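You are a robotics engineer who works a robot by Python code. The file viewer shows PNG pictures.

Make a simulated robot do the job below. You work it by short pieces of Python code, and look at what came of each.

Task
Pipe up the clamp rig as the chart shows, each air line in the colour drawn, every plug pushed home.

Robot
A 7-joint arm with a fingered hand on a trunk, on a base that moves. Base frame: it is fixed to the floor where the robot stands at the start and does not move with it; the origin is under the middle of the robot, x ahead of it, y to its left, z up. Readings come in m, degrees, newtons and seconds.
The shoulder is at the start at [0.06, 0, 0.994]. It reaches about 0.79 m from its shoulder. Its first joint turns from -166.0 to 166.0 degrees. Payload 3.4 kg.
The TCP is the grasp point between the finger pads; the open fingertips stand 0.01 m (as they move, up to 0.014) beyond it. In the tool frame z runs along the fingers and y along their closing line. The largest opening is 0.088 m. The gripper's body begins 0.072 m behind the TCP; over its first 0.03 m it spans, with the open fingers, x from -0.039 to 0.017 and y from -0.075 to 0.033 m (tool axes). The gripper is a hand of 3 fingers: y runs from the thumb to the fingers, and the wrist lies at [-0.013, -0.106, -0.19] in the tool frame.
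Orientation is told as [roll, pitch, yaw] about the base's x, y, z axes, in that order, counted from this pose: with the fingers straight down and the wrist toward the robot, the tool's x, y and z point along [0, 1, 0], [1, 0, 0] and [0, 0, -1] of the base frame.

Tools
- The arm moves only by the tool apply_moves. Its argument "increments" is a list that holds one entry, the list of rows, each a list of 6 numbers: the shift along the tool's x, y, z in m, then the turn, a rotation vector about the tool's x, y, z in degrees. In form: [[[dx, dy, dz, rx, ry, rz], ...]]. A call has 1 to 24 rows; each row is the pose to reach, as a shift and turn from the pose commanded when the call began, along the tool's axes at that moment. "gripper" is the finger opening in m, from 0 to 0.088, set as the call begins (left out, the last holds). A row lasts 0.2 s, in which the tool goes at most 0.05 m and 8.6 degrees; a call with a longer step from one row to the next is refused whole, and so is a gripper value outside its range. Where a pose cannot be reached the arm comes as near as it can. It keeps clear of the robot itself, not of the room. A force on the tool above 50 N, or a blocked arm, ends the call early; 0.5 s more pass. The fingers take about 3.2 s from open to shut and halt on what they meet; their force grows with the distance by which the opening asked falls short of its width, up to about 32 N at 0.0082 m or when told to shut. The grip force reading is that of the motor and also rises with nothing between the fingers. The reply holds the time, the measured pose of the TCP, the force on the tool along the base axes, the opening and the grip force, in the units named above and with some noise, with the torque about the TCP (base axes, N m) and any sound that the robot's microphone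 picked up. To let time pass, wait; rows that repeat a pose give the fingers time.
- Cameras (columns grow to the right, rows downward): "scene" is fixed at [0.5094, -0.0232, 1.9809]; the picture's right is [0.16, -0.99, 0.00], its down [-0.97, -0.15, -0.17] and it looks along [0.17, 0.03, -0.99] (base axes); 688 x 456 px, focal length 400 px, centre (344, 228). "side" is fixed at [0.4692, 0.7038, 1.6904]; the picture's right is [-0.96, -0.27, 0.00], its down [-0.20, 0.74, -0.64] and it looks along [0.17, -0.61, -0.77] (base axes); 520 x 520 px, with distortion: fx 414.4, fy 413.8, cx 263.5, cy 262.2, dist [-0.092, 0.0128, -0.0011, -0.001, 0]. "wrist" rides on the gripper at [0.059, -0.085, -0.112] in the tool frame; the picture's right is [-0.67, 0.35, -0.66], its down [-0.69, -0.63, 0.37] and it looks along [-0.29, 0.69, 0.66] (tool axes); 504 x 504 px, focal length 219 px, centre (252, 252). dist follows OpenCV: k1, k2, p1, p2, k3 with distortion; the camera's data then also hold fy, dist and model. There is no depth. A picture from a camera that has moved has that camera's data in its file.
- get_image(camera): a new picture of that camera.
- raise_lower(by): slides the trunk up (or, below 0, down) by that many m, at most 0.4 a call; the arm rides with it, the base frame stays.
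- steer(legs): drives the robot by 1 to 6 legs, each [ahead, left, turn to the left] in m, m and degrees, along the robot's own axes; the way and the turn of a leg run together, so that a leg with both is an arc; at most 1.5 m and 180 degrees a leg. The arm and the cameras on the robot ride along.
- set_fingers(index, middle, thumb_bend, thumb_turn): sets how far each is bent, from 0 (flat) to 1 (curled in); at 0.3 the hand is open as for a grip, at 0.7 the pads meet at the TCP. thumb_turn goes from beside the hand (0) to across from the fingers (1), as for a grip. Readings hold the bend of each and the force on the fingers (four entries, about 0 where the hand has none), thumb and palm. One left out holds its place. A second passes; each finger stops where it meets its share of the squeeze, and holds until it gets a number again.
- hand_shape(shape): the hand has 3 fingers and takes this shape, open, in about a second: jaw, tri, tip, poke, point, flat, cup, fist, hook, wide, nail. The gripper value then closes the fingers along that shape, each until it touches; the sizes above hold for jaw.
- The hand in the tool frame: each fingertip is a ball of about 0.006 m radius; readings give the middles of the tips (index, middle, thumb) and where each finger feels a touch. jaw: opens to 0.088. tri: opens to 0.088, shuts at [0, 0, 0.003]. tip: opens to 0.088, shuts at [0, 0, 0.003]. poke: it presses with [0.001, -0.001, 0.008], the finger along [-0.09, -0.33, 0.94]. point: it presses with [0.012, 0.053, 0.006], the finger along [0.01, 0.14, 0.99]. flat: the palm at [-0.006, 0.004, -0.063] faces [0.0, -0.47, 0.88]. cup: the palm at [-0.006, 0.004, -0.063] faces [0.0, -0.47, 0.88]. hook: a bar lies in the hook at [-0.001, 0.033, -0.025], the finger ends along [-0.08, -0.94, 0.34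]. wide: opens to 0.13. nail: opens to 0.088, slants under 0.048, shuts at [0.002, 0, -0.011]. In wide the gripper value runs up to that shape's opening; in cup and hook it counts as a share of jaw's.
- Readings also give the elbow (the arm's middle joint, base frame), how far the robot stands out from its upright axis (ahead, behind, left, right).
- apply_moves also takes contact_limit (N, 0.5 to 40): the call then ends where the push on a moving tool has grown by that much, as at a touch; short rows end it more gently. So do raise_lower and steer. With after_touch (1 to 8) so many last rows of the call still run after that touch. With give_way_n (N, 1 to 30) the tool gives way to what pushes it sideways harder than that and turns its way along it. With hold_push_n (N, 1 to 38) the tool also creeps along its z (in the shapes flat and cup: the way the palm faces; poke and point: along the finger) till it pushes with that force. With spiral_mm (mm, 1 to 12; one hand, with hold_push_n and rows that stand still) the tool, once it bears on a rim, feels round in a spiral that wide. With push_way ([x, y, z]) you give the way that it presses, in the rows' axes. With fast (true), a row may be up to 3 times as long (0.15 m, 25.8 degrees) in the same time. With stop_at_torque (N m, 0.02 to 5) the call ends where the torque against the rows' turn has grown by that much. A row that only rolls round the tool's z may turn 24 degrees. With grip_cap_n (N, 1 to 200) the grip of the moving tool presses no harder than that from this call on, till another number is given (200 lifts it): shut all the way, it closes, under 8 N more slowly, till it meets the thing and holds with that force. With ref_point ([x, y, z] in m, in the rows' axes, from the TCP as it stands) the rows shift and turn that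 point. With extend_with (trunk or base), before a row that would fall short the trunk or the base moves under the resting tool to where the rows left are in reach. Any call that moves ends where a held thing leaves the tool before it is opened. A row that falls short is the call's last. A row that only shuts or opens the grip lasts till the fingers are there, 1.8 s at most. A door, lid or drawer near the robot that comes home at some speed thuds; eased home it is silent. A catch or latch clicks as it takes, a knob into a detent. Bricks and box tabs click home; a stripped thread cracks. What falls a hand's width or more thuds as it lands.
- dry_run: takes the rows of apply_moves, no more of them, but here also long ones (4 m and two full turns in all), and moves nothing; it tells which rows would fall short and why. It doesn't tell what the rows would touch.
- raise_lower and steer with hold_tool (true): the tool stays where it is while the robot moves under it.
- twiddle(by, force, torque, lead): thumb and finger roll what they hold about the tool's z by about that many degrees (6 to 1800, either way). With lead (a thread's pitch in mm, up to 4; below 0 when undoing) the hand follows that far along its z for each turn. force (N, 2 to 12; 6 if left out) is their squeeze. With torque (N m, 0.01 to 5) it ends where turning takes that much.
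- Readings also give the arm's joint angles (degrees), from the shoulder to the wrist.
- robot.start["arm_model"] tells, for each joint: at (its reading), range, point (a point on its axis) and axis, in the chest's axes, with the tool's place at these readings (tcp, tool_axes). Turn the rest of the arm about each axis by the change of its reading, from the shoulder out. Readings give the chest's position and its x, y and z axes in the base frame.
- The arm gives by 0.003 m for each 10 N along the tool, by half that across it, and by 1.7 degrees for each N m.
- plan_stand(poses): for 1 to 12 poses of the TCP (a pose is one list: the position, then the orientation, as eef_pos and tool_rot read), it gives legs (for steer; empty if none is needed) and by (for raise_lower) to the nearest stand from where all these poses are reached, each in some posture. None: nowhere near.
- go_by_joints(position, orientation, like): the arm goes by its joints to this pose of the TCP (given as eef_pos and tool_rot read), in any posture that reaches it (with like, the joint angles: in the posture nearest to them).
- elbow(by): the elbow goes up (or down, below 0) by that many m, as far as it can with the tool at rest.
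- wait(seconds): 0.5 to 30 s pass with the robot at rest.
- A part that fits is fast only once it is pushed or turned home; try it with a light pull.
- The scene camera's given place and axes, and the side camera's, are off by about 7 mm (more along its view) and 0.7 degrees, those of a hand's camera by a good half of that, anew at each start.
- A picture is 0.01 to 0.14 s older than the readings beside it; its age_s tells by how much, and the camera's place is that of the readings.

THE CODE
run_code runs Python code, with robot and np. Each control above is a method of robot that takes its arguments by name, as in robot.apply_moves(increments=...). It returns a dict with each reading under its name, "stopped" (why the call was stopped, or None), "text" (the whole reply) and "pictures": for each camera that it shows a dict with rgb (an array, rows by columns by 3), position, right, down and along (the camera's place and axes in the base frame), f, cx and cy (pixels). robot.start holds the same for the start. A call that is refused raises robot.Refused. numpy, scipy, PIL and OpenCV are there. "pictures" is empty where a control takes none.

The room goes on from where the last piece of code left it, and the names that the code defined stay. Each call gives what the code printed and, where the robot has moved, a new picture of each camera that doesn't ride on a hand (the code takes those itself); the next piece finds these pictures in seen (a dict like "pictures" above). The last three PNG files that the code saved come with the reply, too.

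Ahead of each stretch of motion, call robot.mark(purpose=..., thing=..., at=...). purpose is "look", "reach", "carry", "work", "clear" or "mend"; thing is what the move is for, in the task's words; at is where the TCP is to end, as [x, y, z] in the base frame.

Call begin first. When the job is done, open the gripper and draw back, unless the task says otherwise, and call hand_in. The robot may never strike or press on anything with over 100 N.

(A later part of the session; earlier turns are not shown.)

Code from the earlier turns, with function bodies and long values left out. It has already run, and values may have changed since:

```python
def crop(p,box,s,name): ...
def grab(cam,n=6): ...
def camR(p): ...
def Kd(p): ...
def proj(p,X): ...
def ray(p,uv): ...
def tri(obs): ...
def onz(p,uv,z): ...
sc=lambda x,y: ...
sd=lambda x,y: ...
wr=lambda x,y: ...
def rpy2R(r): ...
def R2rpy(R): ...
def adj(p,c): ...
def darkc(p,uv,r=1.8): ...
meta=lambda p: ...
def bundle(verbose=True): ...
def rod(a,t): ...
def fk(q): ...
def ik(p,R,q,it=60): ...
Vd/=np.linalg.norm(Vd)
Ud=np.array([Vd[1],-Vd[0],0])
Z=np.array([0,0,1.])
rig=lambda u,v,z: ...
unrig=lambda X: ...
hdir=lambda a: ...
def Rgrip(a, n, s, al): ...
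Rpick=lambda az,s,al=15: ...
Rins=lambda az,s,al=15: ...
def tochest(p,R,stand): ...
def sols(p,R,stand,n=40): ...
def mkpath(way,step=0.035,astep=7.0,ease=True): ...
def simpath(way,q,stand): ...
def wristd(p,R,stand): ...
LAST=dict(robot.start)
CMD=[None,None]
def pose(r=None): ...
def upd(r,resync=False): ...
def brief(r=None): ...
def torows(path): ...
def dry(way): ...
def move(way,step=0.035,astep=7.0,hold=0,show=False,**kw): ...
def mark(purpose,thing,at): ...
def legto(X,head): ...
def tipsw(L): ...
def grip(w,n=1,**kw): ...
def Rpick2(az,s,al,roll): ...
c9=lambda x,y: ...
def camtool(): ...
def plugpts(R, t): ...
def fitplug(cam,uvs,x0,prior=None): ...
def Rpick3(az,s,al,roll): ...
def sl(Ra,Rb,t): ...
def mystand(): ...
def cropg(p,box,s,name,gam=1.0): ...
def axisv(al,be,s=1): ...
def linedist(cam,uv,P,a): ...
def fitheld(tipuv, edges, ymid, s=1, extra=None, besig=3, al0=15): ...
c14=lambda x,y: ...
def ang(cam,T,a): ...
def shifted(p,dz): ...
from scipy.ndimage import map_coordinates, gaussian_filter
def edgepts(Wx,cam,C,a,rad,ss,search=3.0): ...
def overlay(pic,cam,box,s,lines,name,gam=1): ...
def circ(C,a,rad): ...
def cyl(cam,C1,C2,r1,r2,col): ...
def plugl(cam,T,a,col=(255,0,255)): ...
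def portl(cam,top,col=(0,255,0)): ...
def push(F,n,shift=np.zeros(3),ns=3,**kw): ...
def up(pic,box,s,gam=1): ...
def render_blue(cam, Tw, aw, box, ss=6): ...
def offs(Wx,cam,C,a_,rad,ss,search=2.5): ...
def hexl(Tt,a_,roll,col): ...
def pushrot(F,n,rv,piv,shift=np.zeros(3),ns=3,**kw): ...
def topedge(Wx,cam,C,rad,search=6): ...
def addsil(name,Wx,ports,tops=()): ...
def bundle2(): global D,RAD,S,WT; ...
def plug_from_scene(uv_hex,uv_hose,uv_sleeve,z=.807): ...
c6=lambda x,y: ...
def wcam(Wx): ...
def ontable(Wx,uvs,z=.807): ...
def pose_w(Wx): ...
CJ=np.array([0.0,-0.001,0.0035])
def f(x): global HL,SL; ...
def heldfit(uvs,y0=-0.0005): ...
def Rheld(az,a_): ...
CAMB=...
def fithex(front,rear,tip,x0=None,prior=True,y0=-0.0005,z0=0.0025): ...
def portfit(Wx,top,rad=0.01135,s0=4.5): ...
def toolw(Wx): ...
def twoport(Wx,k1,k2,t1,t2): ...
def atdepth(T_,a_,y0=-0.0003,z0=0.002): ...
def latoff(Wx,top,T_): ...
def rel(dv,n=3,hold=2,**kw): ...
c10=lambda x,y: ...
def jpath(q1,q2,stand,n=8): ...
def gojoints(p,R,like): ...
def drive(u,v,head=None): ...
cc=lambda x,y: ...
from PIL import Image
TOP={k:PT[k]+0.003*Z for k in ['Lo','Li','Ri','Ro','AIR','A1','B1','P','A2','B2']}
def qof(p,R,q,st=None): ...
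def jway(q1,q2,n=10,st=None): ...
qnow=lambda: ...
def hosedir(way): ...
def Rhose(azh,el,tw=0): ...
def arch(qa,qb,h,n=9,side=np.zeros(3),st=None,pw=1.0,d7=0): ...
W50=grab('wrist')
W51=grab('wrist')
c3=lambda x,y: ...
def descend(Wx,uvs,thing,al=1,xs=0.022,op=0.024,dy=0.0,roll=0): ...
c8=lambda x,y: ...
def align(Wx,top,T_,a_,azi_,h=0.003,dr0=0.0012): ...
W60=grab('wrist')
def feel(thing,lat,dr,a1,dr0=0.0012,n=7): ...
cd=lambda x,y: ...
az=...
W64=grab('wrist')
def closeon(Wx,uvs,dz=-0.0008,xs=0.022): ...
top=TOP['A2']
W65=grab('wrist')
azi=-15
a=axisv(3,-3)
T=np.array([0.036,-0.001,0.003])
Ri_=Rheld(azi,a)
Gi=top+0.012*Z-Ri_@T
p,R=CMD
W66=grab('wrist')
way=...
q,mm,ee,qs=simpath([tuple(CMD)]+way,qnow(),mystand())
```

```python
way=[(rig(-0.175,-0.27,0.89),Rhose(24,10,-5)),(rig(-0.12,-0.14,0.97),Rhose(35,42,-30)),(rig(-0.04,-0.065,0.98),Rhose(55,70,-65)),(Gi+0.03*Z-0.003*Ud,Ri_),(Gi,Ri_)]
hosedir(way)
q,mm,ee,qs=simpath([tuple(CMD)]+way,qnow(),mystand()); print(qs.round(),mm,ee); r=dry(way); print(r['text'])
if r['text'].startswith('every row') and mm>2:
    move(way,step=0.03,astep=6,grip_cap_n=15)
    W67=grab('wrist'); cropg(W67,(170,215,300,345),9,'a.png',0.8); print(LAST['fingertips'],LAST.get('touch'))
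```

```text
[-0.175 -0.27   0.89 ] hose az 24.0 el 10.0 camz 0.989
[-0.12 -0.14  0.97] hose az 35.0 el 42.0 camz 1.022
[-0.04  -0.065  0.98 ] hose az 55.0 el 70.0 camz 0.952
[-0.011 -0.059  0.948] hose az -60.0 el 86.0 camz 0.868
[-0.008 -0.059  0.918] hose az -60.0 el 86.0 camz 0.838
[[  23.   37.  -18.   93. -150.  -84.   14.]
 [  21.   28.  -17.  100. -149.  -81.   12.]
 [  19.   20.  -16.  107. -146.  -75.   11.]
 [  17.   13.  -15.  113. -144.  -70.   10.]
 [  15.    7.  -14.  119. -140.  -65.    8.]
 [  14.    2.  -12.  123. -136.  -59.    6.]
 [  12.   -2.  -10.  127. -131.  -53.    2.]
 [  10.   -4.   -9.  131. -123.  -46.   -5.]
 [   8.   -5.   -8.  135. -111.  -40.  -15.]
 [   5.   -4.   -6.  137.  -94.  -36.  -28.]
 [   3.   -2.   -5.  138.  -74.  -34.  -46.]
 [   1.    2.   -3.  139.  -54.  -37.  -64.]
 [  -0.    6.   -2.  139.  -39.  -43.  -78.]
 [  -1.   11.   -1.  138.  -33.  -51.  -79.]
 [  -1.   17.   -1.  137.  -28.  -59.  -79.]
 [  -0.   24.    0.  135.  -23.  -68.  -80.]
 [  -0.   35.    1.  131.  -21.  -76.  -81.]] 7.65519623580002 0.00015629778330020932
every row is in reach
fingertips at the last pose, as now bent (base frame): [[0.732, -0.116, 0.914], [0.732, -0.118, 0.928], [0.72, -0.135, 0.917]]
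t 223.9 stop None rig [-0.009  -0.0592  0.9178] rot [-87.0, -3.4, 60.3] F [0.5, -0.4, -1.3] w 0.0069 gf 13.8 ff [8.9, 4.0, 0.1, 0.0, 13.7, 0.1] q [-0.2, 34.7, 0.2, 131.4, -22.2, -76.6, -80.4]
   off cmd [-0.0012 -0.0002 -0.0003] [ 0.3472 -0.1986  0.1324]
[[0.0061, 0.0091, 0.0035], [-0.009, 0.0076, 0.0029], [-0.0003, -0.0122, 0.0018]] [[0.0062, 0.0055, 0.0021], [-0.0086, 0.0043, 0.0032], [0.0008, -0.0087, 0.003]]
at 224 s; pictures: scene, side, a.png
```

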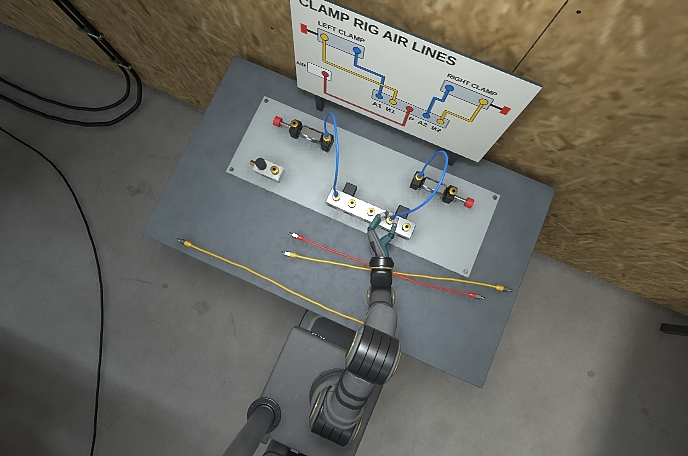

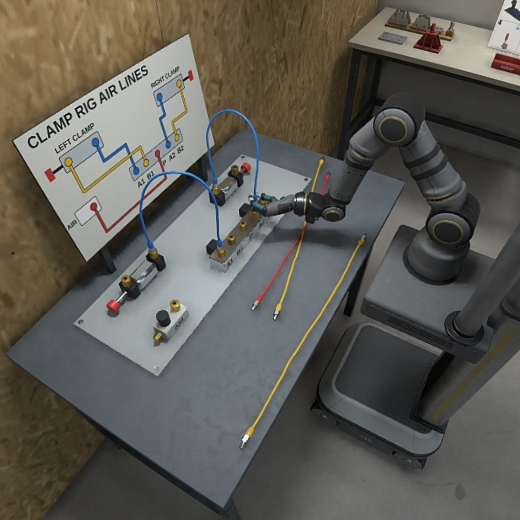

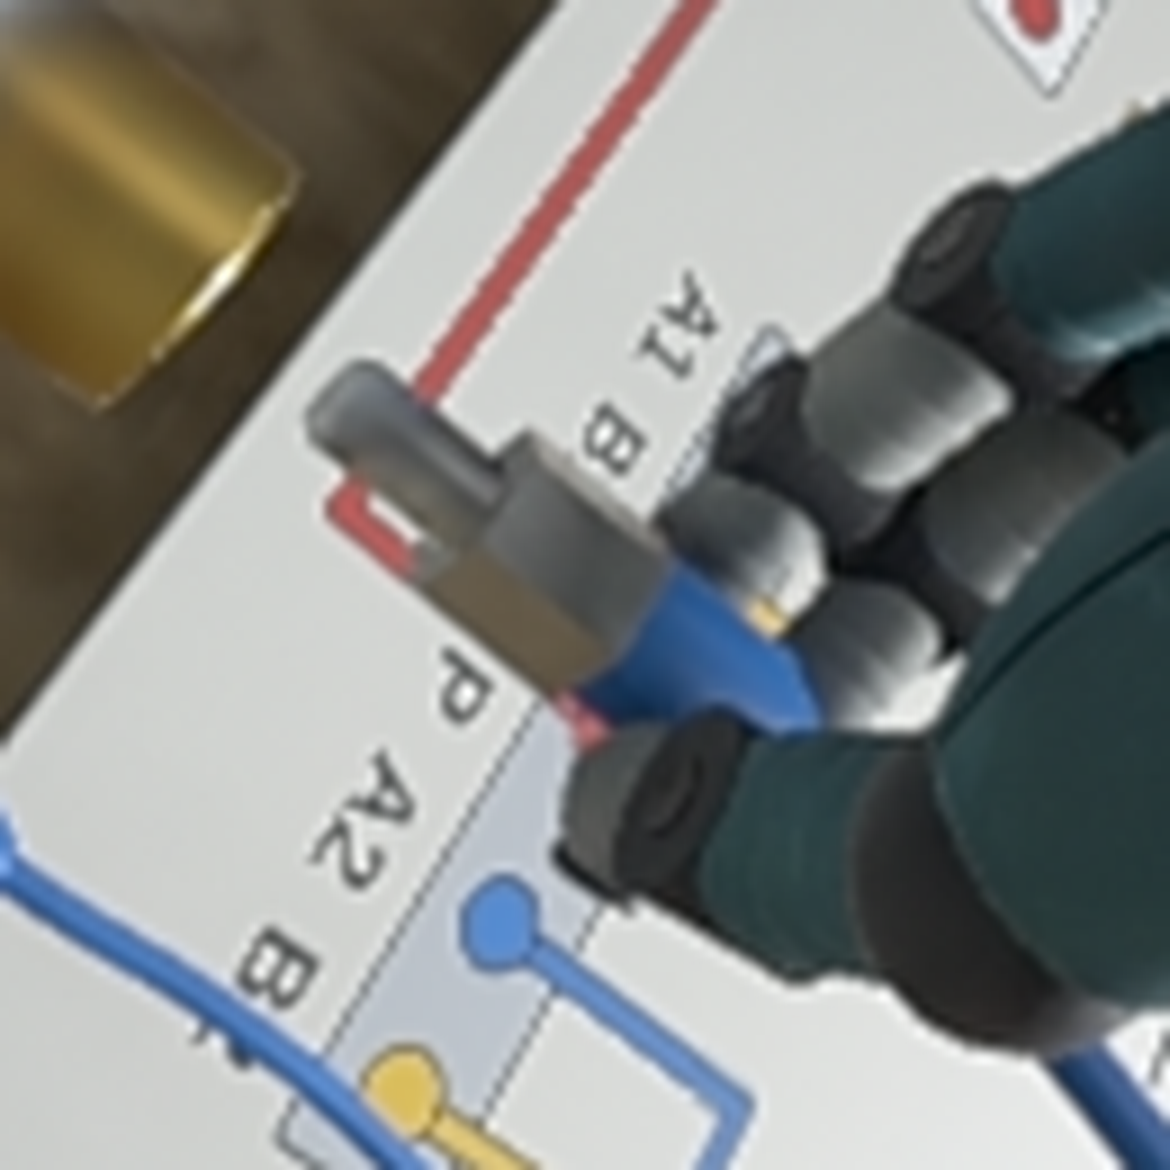

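```python
fr={0:c8(418,585),60:c8(477,540),120:c8(534,458),180:c8(528,428)}; re={0:c8(553,697),60:c8(618,660),120:c8(676,568)}
T,a=fithex(fr,re,c8(330,386),prior=False); T=atdepth(T,a,-0.0015,0.0025); print(T)
lat,dr,a1=latoff(W67,top,T); t2=twoport(W67,'A2','B2',TOP['A2'],TOP['B2']); t2=twoport(W67,'A2','B1',TOP['A2'],TOP['B1']); print(unrig(top))
Gi,Ri_=align(W67,top,T,a,azi)
print(unrig(Gi-0.02*Z+CAMB@Ri_.T).min(0),unrig(Gi-0.02*Z+CAMB@Ri_.T).max(0))
if abs(lat)<0.005 and abs(dr)<0.005:
    mark('carry','second blue air line, plug for A2',Gi)
    move([(Gi,Ri_)],step=0.005,astep=2.5,hold=1)
    W68=grab('wrist'); cropg(W68,(170,215,300,345),9,'a.png',0.8); lat,dr,a1=latoff(W68,top,T); t2=twoport(W68,'A2','B2',TOP['A2'],TOP['B2']); t2=twoport(W68,'A2','B1',TOP['A2'],TOP['B1'])
```

```text
tip [0.0365 0.0014 0.0053] at x=0 [0.     0.0029 0.0032] al 3.2 be -2.5 rms 1.14
[ 0.037  -0.0006  0.0026]
tip [-0.0083 -0.0567  0.8814] left of port by nan mm range tip nan port(by width) nan [ nan 0.39]
A2 by pair [nan nan] by width [nan nan nan] B2 [-0.0065 -0.106   0.87  ] dia nan nan [ nan 0.39 0.18 0.15]
A2 by pair [nan nan] by width [nan nan nan] B1 [-0.0129  0.0565  0.87  ] dia nan nan [ nan 0.39 1.01 0.25]
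[-0.0066 -0.0582  0.87  ]
[nan nan nan] [nan nan nan]
at 224 s; pictures: none, as the robot has not moved
```

```python
cam=wcam(W67)
overlay(W67,cam,(130,195,230,295),10,portl(cam,top),'a.png')
for s0 in (4.5,3,2):
    print(s0,[(u.round(1).tolist(),sg,round(g)) for u,sg,g in edgepts(W67,cam,top,Z,0.01135,np.linspace(-.017,-.003,8),s0)])
Image.fromarray(W67['rgb']).resize((1008,1008)).save('b.png')
```

```text
4.5 [([183.1, 216.7], 1, 27), ([158.9, 243.6], -1, 16), ([182.0, 223.2], 1, 11), ([161.8, 245.4], -1, 10), ([184.4, 225.5], 1, 11), ([164.0, 248.1], -1, 15), ([190.9, 222.8], 1, 17), ([166.8, 250.0], -1, 15), ([169.9, 251.6], -1, 10), ([172.4, 253.7], -1, 11), ([194.4, 233.7], 1, 17), ([175.2, 255.6], -1, 13), ([200.8, 231.0], 1, 19), ([177.0, 258.5], -1, 26)]
3 [([183.1, 216.7], 1, 27), ([185.4, 219.1], 1, 11), ([188.4, 220.7], 1, 11), ([164.0, 248.1], -1, 15), ([190.9, 222.8], 1, 17), ([200.8, 231.0], 1, 19), ([177.0, 258.5], -1, 26)]
2 [([158.0, 244.8], -1, 4), ([159.0, 249.1], -1, 5), ([190.1, 223.8], 1, 12), ([192.6, 225.8], 1, 9), ([168.4, 253.6], -1, 5), ([195.1, 227.9], 1, 10), ([173.1, 258.3], -1, 5), ([200.0, 232.0], 1, 13)]
at 224 s; pictures: a.png, b.png
```

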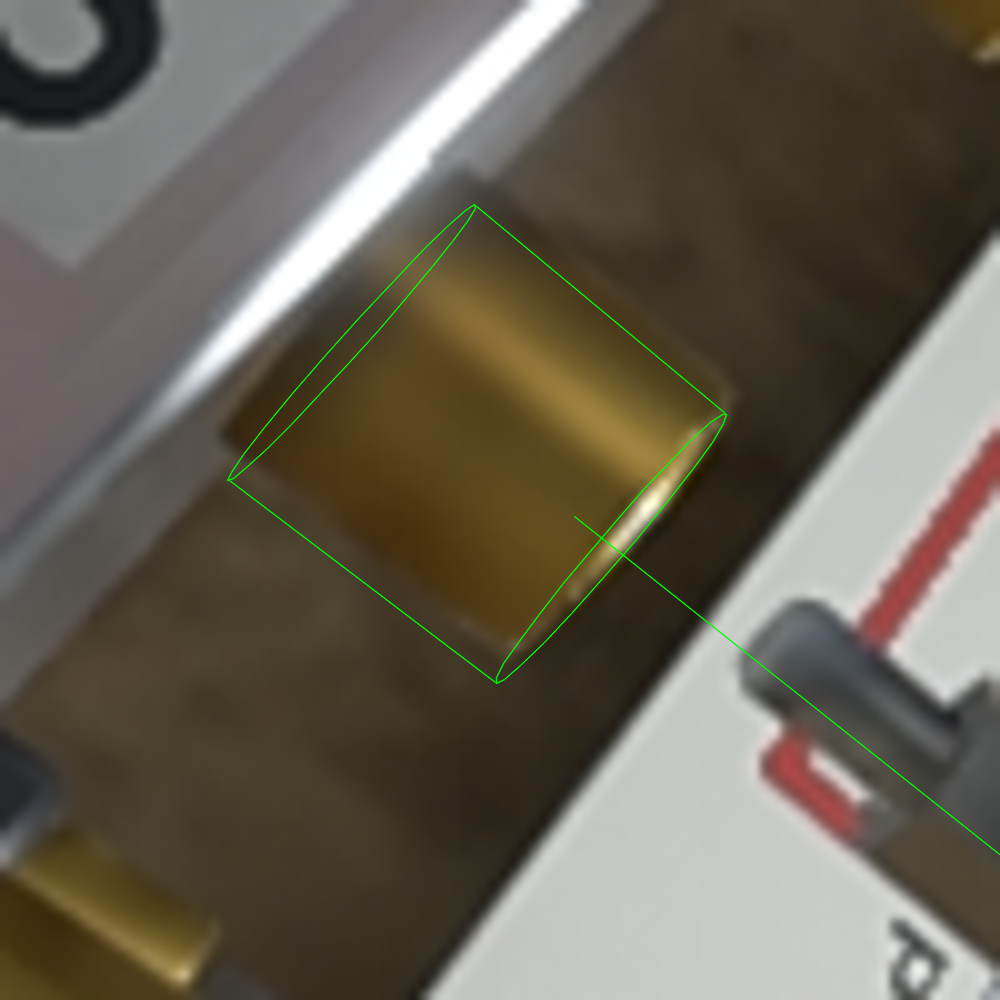

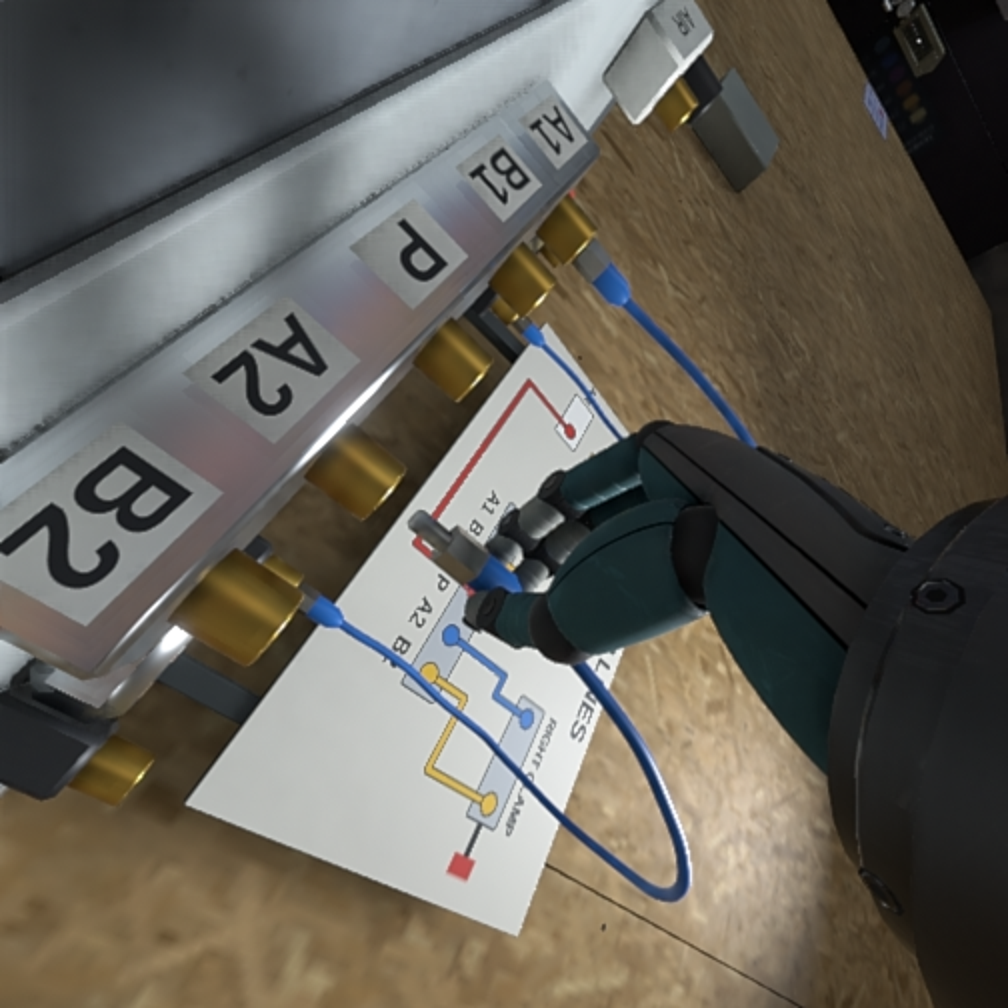

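```python
portfit_old=portfit
def portprof(Wx,top,rad=0.01135):
    cam=wcam(Wx); c=cam['position']; d=(top-c)*[1,1,0]; r_=np.linalg.norm(d); az0=np.arctan2(d@Vd,d@Ud); h0=np.arcsin(rad/r_)
    A=az0+np.linspace(-h0-0.035,h0+0.035,601); prof=0; zs=np.linspace(-.016,-.003,14)
    for s_ in zs:
        X=c+r_*(np.cos(A)[:,None]*Ud+np.sin(A)[:,None]*Vd); X[:,2]=top[2]+s_; uv=proj(cam,X)
        prof=prof+np.stack([map_coordinates(Wx['f32'][...,ch],[uv[:,1]-.5,uv[:,0]-.5],order=3) for ch in range(3)],1)/len(zs)
    return A,prof,az0,h0,c
def portfit(Wx,top,rad=0.01135,s0=None):
    A,prof,az0,h0,c=portprof(Wx,top,rad); g=np.linalg.norm(np.gradient(prof,axis=0),axis=1)
    Hh=(A[None,:]-A[:,None])/2; Cc=(A[None,:]+A[:,None])/2
    sc=np.sqrt(g[:,None]*g[None,:])*(abs(Hh/h0-1)<0.05)*(abs(Cc-az0)<0.028); i,j=np.unravel_index(sc.argmax(),sc.shape)
    az_,h=Cc[i,j],Hh[i,j]; C=c+rad/np.sin(h)*hdir(np.degrees(az_)); C[2]=top[2]
    return np.degrees(az_),h,unrig(c),C,(g[i],g[j])
for Wx,k in ((W50,'A1'),(W51,'A1'),(W60,'Ri'),(W67,'A2')):
    print(k,unrig(portfit(Wx,TOP[k])[3]),unrig(portfit_old(Wx,TOP[k])[3]))
lat,dr,a1=latoff(W67,top,T)
for k in ('B2','P','B1'): twoport(W67,'A2',k,TOP['A2'],TOP[k])
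print('A1 when entered:'); twoport(W51,'A1','B1',TOP['A1'],TOP['B1']); twoport(W51,'A1','P',TOP['A1'],TOP['P'])
```

```text
A1 [-0.004   0.1146  0.87  ] [-0.0051  0.1141  0.87  ]
A1 [-0.004   0.1147  0.87  ] [-0.0053  0.1141  0.87  ]
Ri [ 0.1435 -0.084   0.8755] [ 0.1432 -0.0841  0.8755]
A2 [-0.0055 -0.0556  0.87  ] [nan nan nan]
tip [-0.0083 -0.0567  0.8814] left of port by -0.03 mm range tip 0.1456 port(by width) 0.1486 [1.04 0.83]
A2 by pair [-0.0069 -0.0562] by width [-0.0055 -0.0556  0.87  ] B2 [-0.0036 -0.1058  0.87  ] dia 0.022471928428299193 0.022139094281817224 [1.04 0.83 2.13 7.77]
A2 by pair [-0.0119 -0.0581] by width [-0.0055 -0.0556  0.87  ] P [-0.0149 -0.0003  0.87  ] dia 0.021656946713066495 0.023257548787647193 [1.04 0.83 0.29 4.39]
A2 by pair [-0.0062 -0.0559] by width [-0.0055 -0.0556  0.87  ] B1 [-0.0061  0.0642  0.87  ] dia 0.02259263026776715 0.022743125201733647 [1.04 0.83 4.18 3.66]
A1 when entered:
A1 by pair [-0.0054  0.1142] by width [-0.004   0.1147  0.87  ] B1 [-0.0046  0.0643  0.87  ] dia 0.022484429792205343 0.022554501707158746 [0.98 3.78 1.41 1.41]
A1 by pair [-0.0055  0.1141] by width [-0.004   0.1147  0.87  ] P [-0.0056  0.0042  0.87  ] dia 0.022467813935718055 0.02266707449447884 [0.98 3.78 5.94 1.83]
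at 224 s; pictures: none, as the robot has not moved
```

```python
Gi,Ri_=align(W67,top,T,a,azi,dr0=0.0002)
print(unrig(Gi-0.02*Z+CAMB@Ri_.T).min(0),unrig(Gi-0.02*Z+CAMB@Ri_.T).max(0))
mark('carry','second blue air line, plug for A2',Gi)
move([(Gi,Ri_)],step=0.005,astep=2.5,hold=1)
W68=grab('wrist'); cropg(W68,(170,215,300,345),9,'a.png',0.8); lat,dr,a1=latoff(W68,top,T)
for k in ('B2','B1'): twoport(W68,'A2',k,TOP['A2'],TOP[k])
```

```text
[-0.1706 -0.1333  0.8111] [-0.1329 -0.0942  0.8482]
t 225.4 stop None rig [-0.0052 -0.059   0.9091] rot [-86.8, -2.5, 59.9] F [0.2, -0.2, -0.1] w 0.0069 gf 14.8 ff [8.9, 4.0, 0.0, 0.0, 13.7, 0.0] q [-0.7, 36.6, 0.3, 130.0, -21.1, -76.5, -81.5]
   off cmd [ 0.0003 -0.0027 -0.001 ] [ 0.0291 -0.0367 -0.2875]
tip [-0.0043 -0.0574  0.8736] left of port by -0.81 mm range tip 0.1458 port(by width) 0.1456 [0.87 1.45]
A2 by pair [-0.0072 -0.0576] by width [-0.0048 -0.0567  0.87  ] B2 [-0.0059 -0.1072  0.87  ] dia 0.022307814744026485 0.02245707867983979 [0.87 1.45 4.06 7.86]
A2 by pair [-0.0055 -0.057 ] by width [-0.0048 -0.0567  0.87  ] B1 [-0.0057  0.0628  0.87  ] dia 0.022584285405539094 0.02279229585963363 [0.87 1.45 3.63 3.89]
at 225 s; pictures: scene, side, a.png
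```

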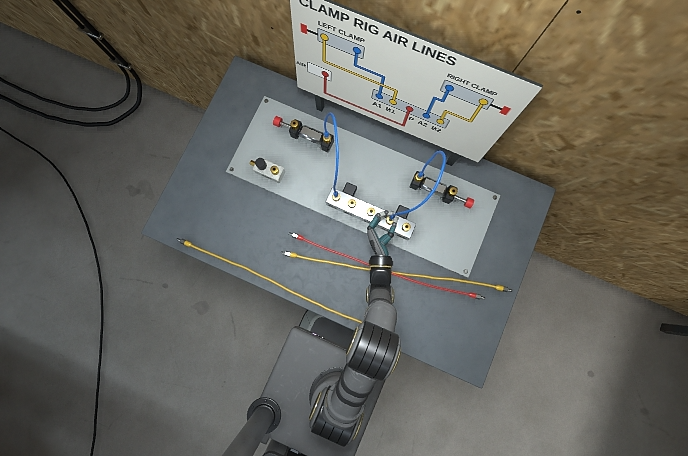

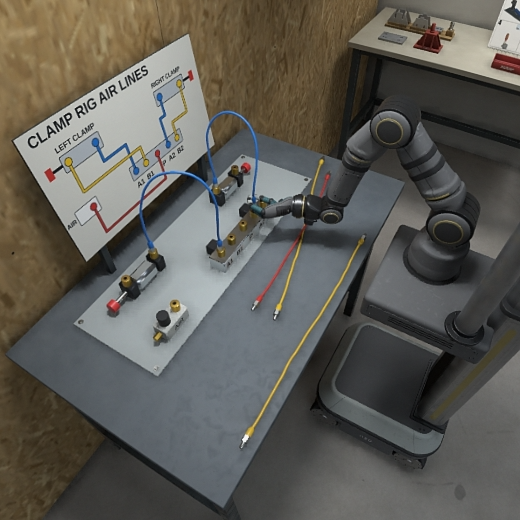

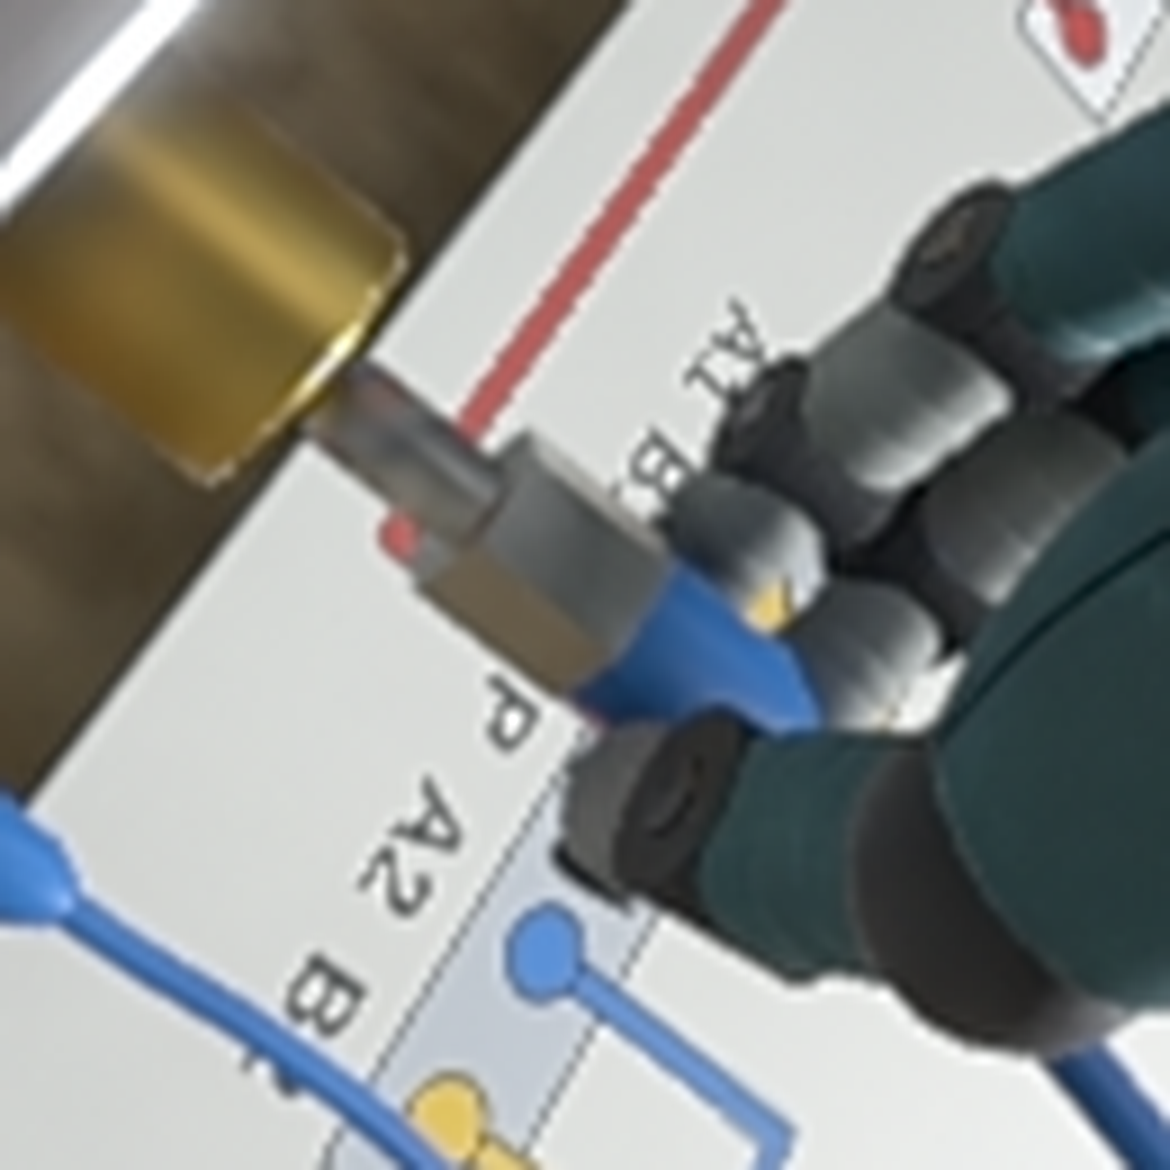

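```python
dz=feel('second blue air line, plug into A2',lat,dr,a1,dr0=0.0)
if dz>0.0055:
    p,R=CMD; pushrot(20,12,np.radians(1.5)*hdir(a1+90),p+R@(T*0.5),grip_cap_n=24)
W69=grab('wrist'); cropg(W69,(170,215,300,345),9,'a.png',0.8); latoff(W69,top,T); print(LAST['fingertips'],LAST['torque'])
```

```text
t 227.1 stop None rig [-0.0055 -0.0585  0.9036] rot [-86.9, -2.5, 59.9] F [-0.6, 0.3, 2.0] w 0.0067 gf 15.3 ff [9.0, 4.3, 0.0, 0.0, 13.6, 0.0] q [-0.7, 38.1, 0.3, 129.6, -21.0, -77.5, -81.9]
  meanF [-0.18, 0.36, 1.03] touch [[0.0061, 0.0056, 0.0024], [-0.0077, 0.0043, 0.0035], [0.0002, -0.008, 0.0027]] | []
sank 0.00550000000000006
t 229.8 stop None rig [-0.0054 -0.0569  0.8927] rot [-85.9, -2.1, 59.9] F [1.6, 2.2, 12.3] w 0.0049 gf 24.8 ff [14.9, 13.1, 0.0, 0.0, 23.5, 0.0] q [-0.9, 39.6, 0.3, 128.8, -20.9, -76.9, -81.8]
  meanF [1.07, 2.16, 14.47] touch [[0.0063, 0.0059, 0.0035], [-0.0062, 0.0057, 0.0021], [-0.0009, -0.0076, 0.0038]] | ['heard: snap']
tip [-0.0056 -0.0556  0.8552] left of port by 1.03 mm range tip 0.1462 port(by width) 0.1507 [3.17 4.97]
[[0.007, 0.0077, 0.0034], [-0.0074, 0.0083, 0.0042], [-0.0025, -0.0109, 0.0026]] [0.05, -0.1, 0.01]
at 230 s; pictures: scene, side, a.png
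```

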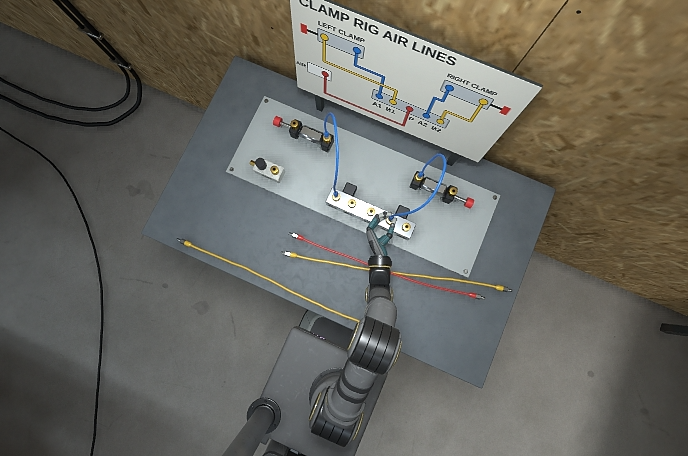

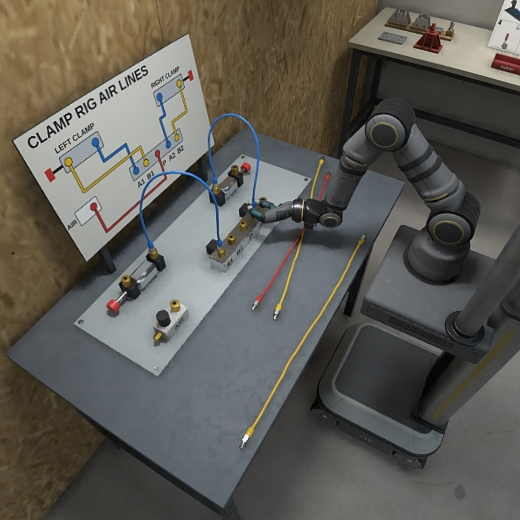

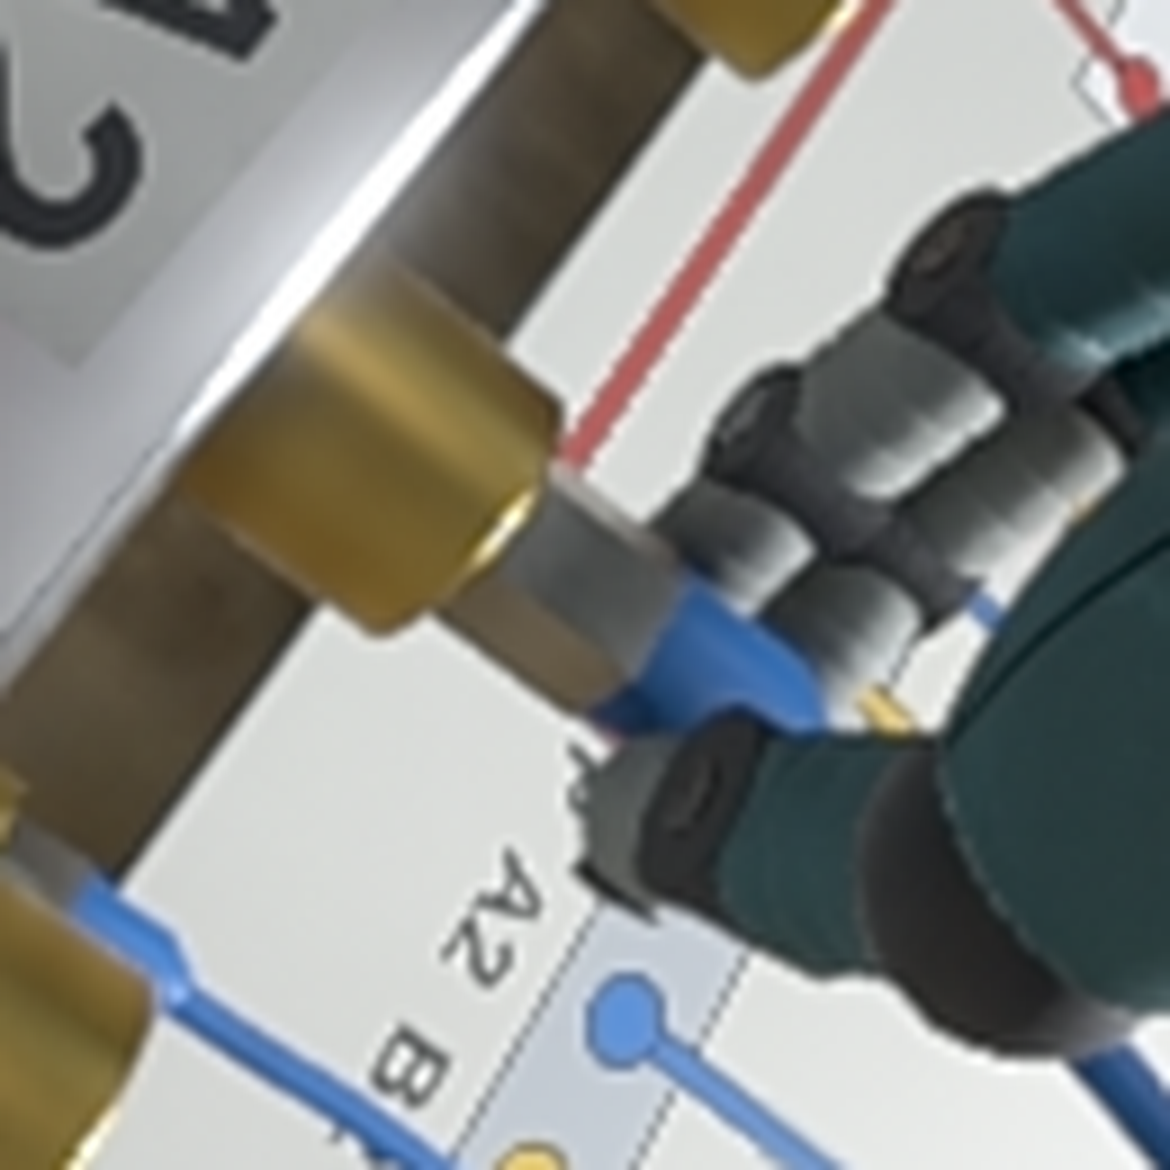

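```python
mark('work','second blue air line, light pull at A2',CMD[0]+0.005*Z)
rel(0.011*Z)
W70=grab('wrist'); cropg(W70,(170,215,300,345),9,'a.png',0.8)
sh,az=plug_from_scene(c3(759,698),c3(705,670),c3(743,688))
CMD[0]=pose()[0]+0.001*Z
p,R=CMD
Rg=Rpick2(az,1,1,0); G=sh-.022*hdir(az)-Rg@CJ; G[2]=0.8115; H=G+0.035*Z
for seed in ([30,30,30,120,0,70,-160],[60,40,60,120,-20,70,-140],[-30,30,-30,120,-150,-70,-30],[30,30,30,120,150,-70,30]):
    q,e=qof(H,Rg,seed); print(q.round(),e)
B=p-0.04*hdir(azi)+0.012*Z
print(qof(B,R,qnow())[0].round())
```

```text
t 231.2 stop None rig [-0.0044 -0.0584  0.8973] rot [-85.1, -1.7, 59.8] F [-0.7, -0.1, -10.2] w 0.0044 gf 23.6 ff [15.1, 6.4, 0.0, 0.0, 23.1, 0.0] q [-0.9, 37.7, 0.2, 129.7, -21.1, -75.3, -81.2]
  meanF [-0.88, 0.81, -8.51] []
shoulder [-0.3051 -0.1737  0.807 ] az -92.99145723334772
[  34.   18.   31.  131.   -9.   72. -172.] 9.652827417790238e-05
[  66.   34.   66.  131.  -26.   77. -154.] 9.230363959083103e-06
[ -50.   27.  -58.  131. -163.  -74.  -20.] 7.405226689286691e-06
[ 53.  23.  51. 131. 164. -73.  15.] 6.318160629998354e-05
[ -2.  32.   1. 139. -19. -78. -84.]
at 231 s; pictures: scene, side, a.png
```

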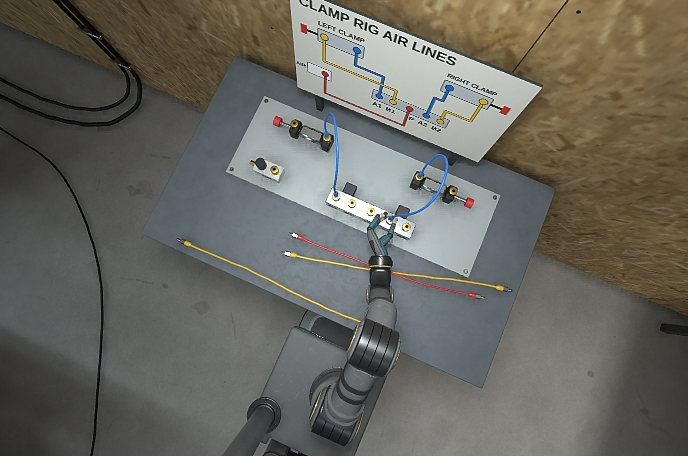

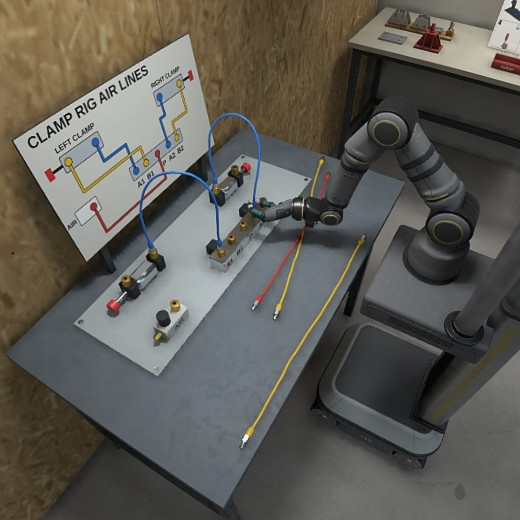

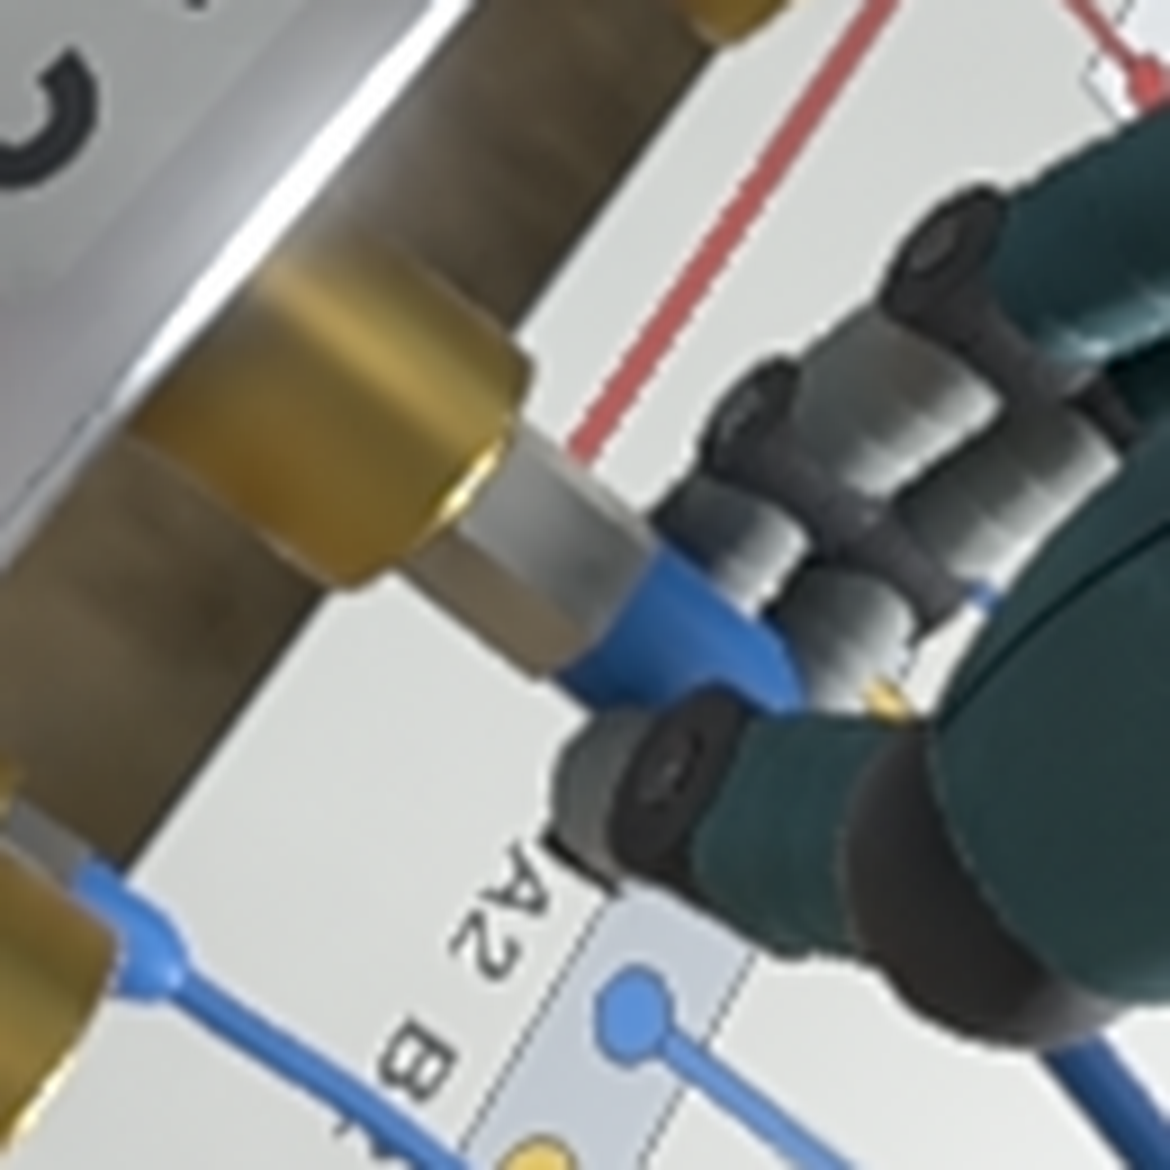

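```python
qB=qof(B,R,qnow())[0]; qH=qof(H+0.03*Z,Rg,[60,30,60,130,-20,70,-150])[0]; print(qH.round())
way=[(B,R)]+arch(qB,qH,0.12,9,side=-0.0*Ud,pw=1.0)[1:-1]+[(H+0.03*Z,Rg),(H,Rg)]
hosedir(way)
q,mm,ee,qs=simpath([tuple(CMD)]+way,qnow(),mystand()); print(qs.round(),mm,ee); print(dry(way)['text'])
```

```text
[  67.   23.   67.  130.  -17.   80. -162.]
[-0.043 -0.048  0.91 ] hose az -35.0 el 85.0 camz 0.836
[-0.046 -0.06   0.909] hose az 40.0 el 75.0 camz 0.871
[-0.063 -0.071  0.911] hose az 53.0 el 59.0 camz 0.909
[-0.09  -0.081  0.912] hose az 61.0 el 40.0 camz 0.952
[-0.125 -0.092  0.909] hose az 67.0 el 19.0 camz 0.995
[-0.167 -0.104  0.901] hose az 74.0 el -3.0 camz 1.028
[-0.212 -0.118  0.89 ] hose az 83.0 el -18.0 camz 1.042
[-0.259 -0.134  0.88 ] hose az 89.0 el -18.0 camz 1.025
[-0.305 -0.152  0.876] hose az 87.0 el -1.0 camz 0.98
[-0.305 -0.152  0.846] hose az 87.0 el -1.0 camz 0.95
[[  -3.   30.    1.  140.  -19.  -76.  -85.]
 [  -4.   25.   -1.  141.  -19.  -66.  -87.]
 [  -5.   20.   -2.  141.  -19.  -56.  -91.]
 [  -6.   16.   -3.  143.  -21.  -47.  -94.]
 [  -7.   11.   -4.  144.  -22.  -38.  -98.]
 [  -8.    7.   -4.  144.  -23.  -30. -102.]
 [  -9.    4.   -4.  145.  -23.  -21. -107.]
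 [ -11.    1.   -4.  145.  -21.  -13. -113.]
 [  -9.   -2.   -1.  146.   -9.   -6. -129.]
 [  32.   -5.   41.  146.  -12.    1. -130.]
 [  35.   -8.   46.  146.  -15.    8. -129.]
 [  36.   -9.   49.  146.  -18.   14. -129.]
 [  36.  -10.   51.  146.  -22.   21. -129.]
 [  34.  -10.   51.  145.  -21.   28. -134.]
 [  34.   -8.   51.  144.  -22.   36. -136.]
 [  33.   -7.   52.  143.  -23.   42. -138.]
 [  33.   -5.   50.  141.  -19.   49. -146.]
 [  34.   -2.   48.  139.  -17.   55. -151.]
 [  35.    1.   47.  137.  -15.   61. -156.]
 [  38.    2.   44.  136.  -11.   65. -163.]
 [  40.    5.   42.  135.   -8.   70. -169.]
 [  44.   10.   43.  132.   -8.   75. -172.]
 [  43.   20.   41.  131.  -12.   72. -169.]] 0.0 0.000624782847511621
every row is in reach
fingertips at the last pose, as now bent (base frame): [[0.403, -0.138, 0.844], [0.409, -0.125, 0.844], [0.424, -0.139, 0.846]]
at 231 s; pictures: scene, side
```

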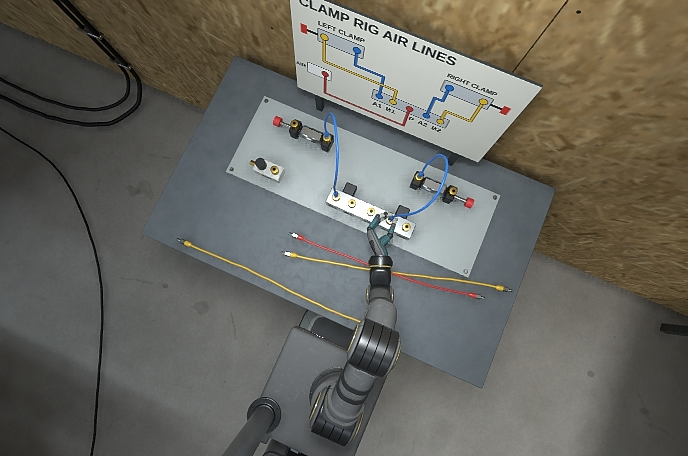

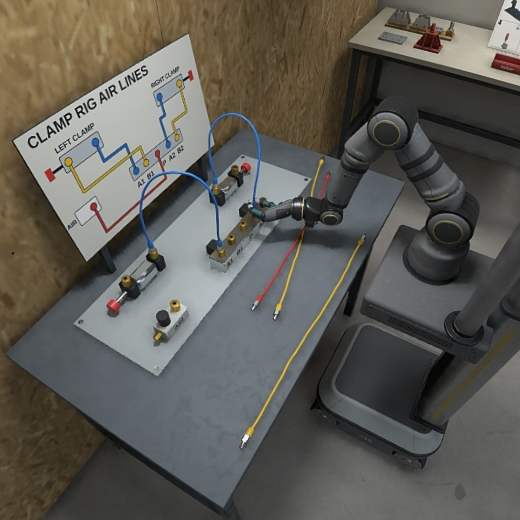

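```python
st=mystand()
M=(rig(-0.085,-0.08,0.94),way[3][1])
w1=[(B,R),(rig(-0.055,-0.062,0.925),sl(R,M[1],0.5)),M]
qM,mm,ee,qs=simpath([tuple(CMD)]+w1,qnow(),st); print(qs.round(),mm)
qH=qof(H+0.02*Z,Rg,[64,30,66,130,-20,70,-150])[0]; print(qH.round())
jpath(qM,qH,st,9); hosedir(jway(qM,qH,7))
```

```text
[[ -2.  30.   1. 140. -19. -77. -84.]
 [ -3.  24.  -1. 142. -21. -68. -86.]
 [ -4.  19.  -2. 142. -23. -59. -88.]
 [ -5.  15.  -3. 143. -25. -50. -90.]
 [ -6.  10.  -3. 143. -27. -40. -92.]
 [ -7.   6.  -3. 143. -28. -31. -94.]
 [ -8.   2.  -3. 143. -30. -22. -96.]
 [ -8.  -2.  -3. 143. -32. -13. -98.]] 3.668290348766277
[  68.   28.   68.  130.  -21.   79. -158.]
0.0 tcp [-0.085 -0.08   0.94 ] wrist [-0.257 -0.093  1.073] elbow [-0.477 -0.116  1.294]
0.12 tcp [-0.103 -0.108  0.9  ] wrist [-0.248 -0.095  1.062] elbow [-0.46  -0.115  1.291]
0.25 tcp [-0.13  -0.131  0.867] wrist [-0.24  -0.098  1.052] elbow [-0.443 -0.12   1.288]
0.38 tcp [-0.162 -0.148  0.842] wrist [-0.232 -0.102  1.043] elbow [-0.429 -0.13   1.284]
0.5 tcp [-0.195 -0.157  0.827] wrist [-0.224 -0.107  1.036] elbow [-0.417 -0.145  1.279]
0.62 tcp [-0.228 -0.16   0.821] wrist [-0.217 -0.112  1.034] elbow [-0.41  -0.163  1.274]
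0.75 tcp [-0.258 -0.158  0.827] wrist [-0.21  -0.119  1.035] elbow [-0.408 -0.184  1.268]
0.88 tcp [-0.284 -0.154  0.842] wrist [-0.204 -0.129  1.043] elbow [-0.412 -0.207  1.262]
1.0 tcp [-0.305 -0.152  0.867] wrist [-0.198 -0.141  1.056] elbow [-0.422 -0.23   1.256]
[-0.085 -0.08   0.94 ] hose az 61.0 el 40.0 camz 0.98
[-0.112 -0.117  0.888] hose az 58.0 el 22.0 camz 0.976
[-0.151 -0.143  0.849] hose az 58.0 el 6.0 camz 0.973
[-0.195 -0.157  0.827] hose az 63.0 el -5.0 camz 0.971
[-0.239 -0.16   0.822] hose az 70.0 el -10.0 camz 0.966
[-0.276 -0.156  0.836] hose az 79.0 el -8.0 camz 0.964
[-0.305 -0.152  0.867] hose az 87.0 el -1.0 camz 0.97
at 231 s; pictures: none, as the robot has not moved
```

```python
M=(rig(-0.08,-0.085,0.975),M[1])
w1=[(B,R),(rig(-0.055,-0.062,0.94),sl(R,M[1],0.5)),M]
qM,mm,ee,qs=simpath([tuple(CMD)]+w1,qnow(),st)
qH=qof(H+0.045*Z,Rg,[66,30,70,130,-20,70,-150])[0]; print(qM.round(),qH.round(),mm)
zmin=min(p_[2] for p_,R_ in jway(qM,qH,15)); print(zmin)
if zmin>0.845:
    mark('clear','second blue air line, plug in A2',M[0])
    grip(0.032,1,grip_cap_n=10)
    move(w1)
    print(min(p_[2] for p_,R_ in jway(qnow(),qH,15)))
    mark('reach','yellow air line, plug for the right clamp',H)
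    gojoints(H+0.045*Z,Rg,qH)
    move([(H,Rg)],step=0.02,hold=1)
    W71=grab('wrist'); cropg(W71,(150,230,280,360),9,'a.png',0.8)
```

```text
[-14.  -8.  -9. 141. -66.  -8. -64.] [  75.   25.   76.  130.  -18.   83. -160.] 4.143058618456024
0.8546110105949571
t 233.2 stop None rig [-0.0069 -0.0585  0.8968] rot [-85.2, -1.7, 59.8] F [0.1, 0.5, 0.6] w 0.0329 gf 0.0 ff [0.0, 0.0, 0.0, 0.0, 0.0, 0.0] q [-0.9, 37.6, 0.2, 129.8, -21.0, -75.3, -81.3]
  tips [[0.005, 0.0214, 0.0029], [-0.0091, 0.0226, 0.0026], [-0.0003, -0.0226, 0.0014]] touch None
t 235.9 stop None rig [-0.081  -0.0853  0.9764] rot [-68.4, 46.0, 74.7] F [0.9, 0.8, 0.0] w 0.0329 gf 0.0 ff [0.0, 0.0, 0.0, 0.1, 0.0, 0.1] q [-10.7, -7.3, -6.2, 140.3, -68.0, -7.9, -62.2]
   off cmd [-0.0011 -0.0001  0.0014] [ 0.0831  0.0519 -0.0869]
0.8573965945753608
t 238.7 stop None rig [-0.3054 -0.1511  0.8917] rot [1.0, 0.1, 162.2] F [0.3, 0.1, 0.1] w 0.0328 gf 0.0 ff [0.0, 0.0, 0.1, 0.0, 0.0, 0.0] q [74.2, 25.7, 75.2, 129.5, -19.0, 83.2, -159.6]
t 239.9 stop None rig [-0.3046 -0.1534  0.8469] rot [1.0, 0.1, 162.2] F [0.8, -0.4, -0.5] w 0.0328 gf 0.1 ff [0.0, 0.1, 0.0, 0.1, 0.0, 0.1] q [65.4, 33.8, 65.2, 130.2, -26.0, 77.0, -154.6]
   off cmd [-0.0001 -0.0018  0.0004] [-0.0305 -0.0952 -0.1333]
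at 240 s; pictures: scene, side, a.png
```

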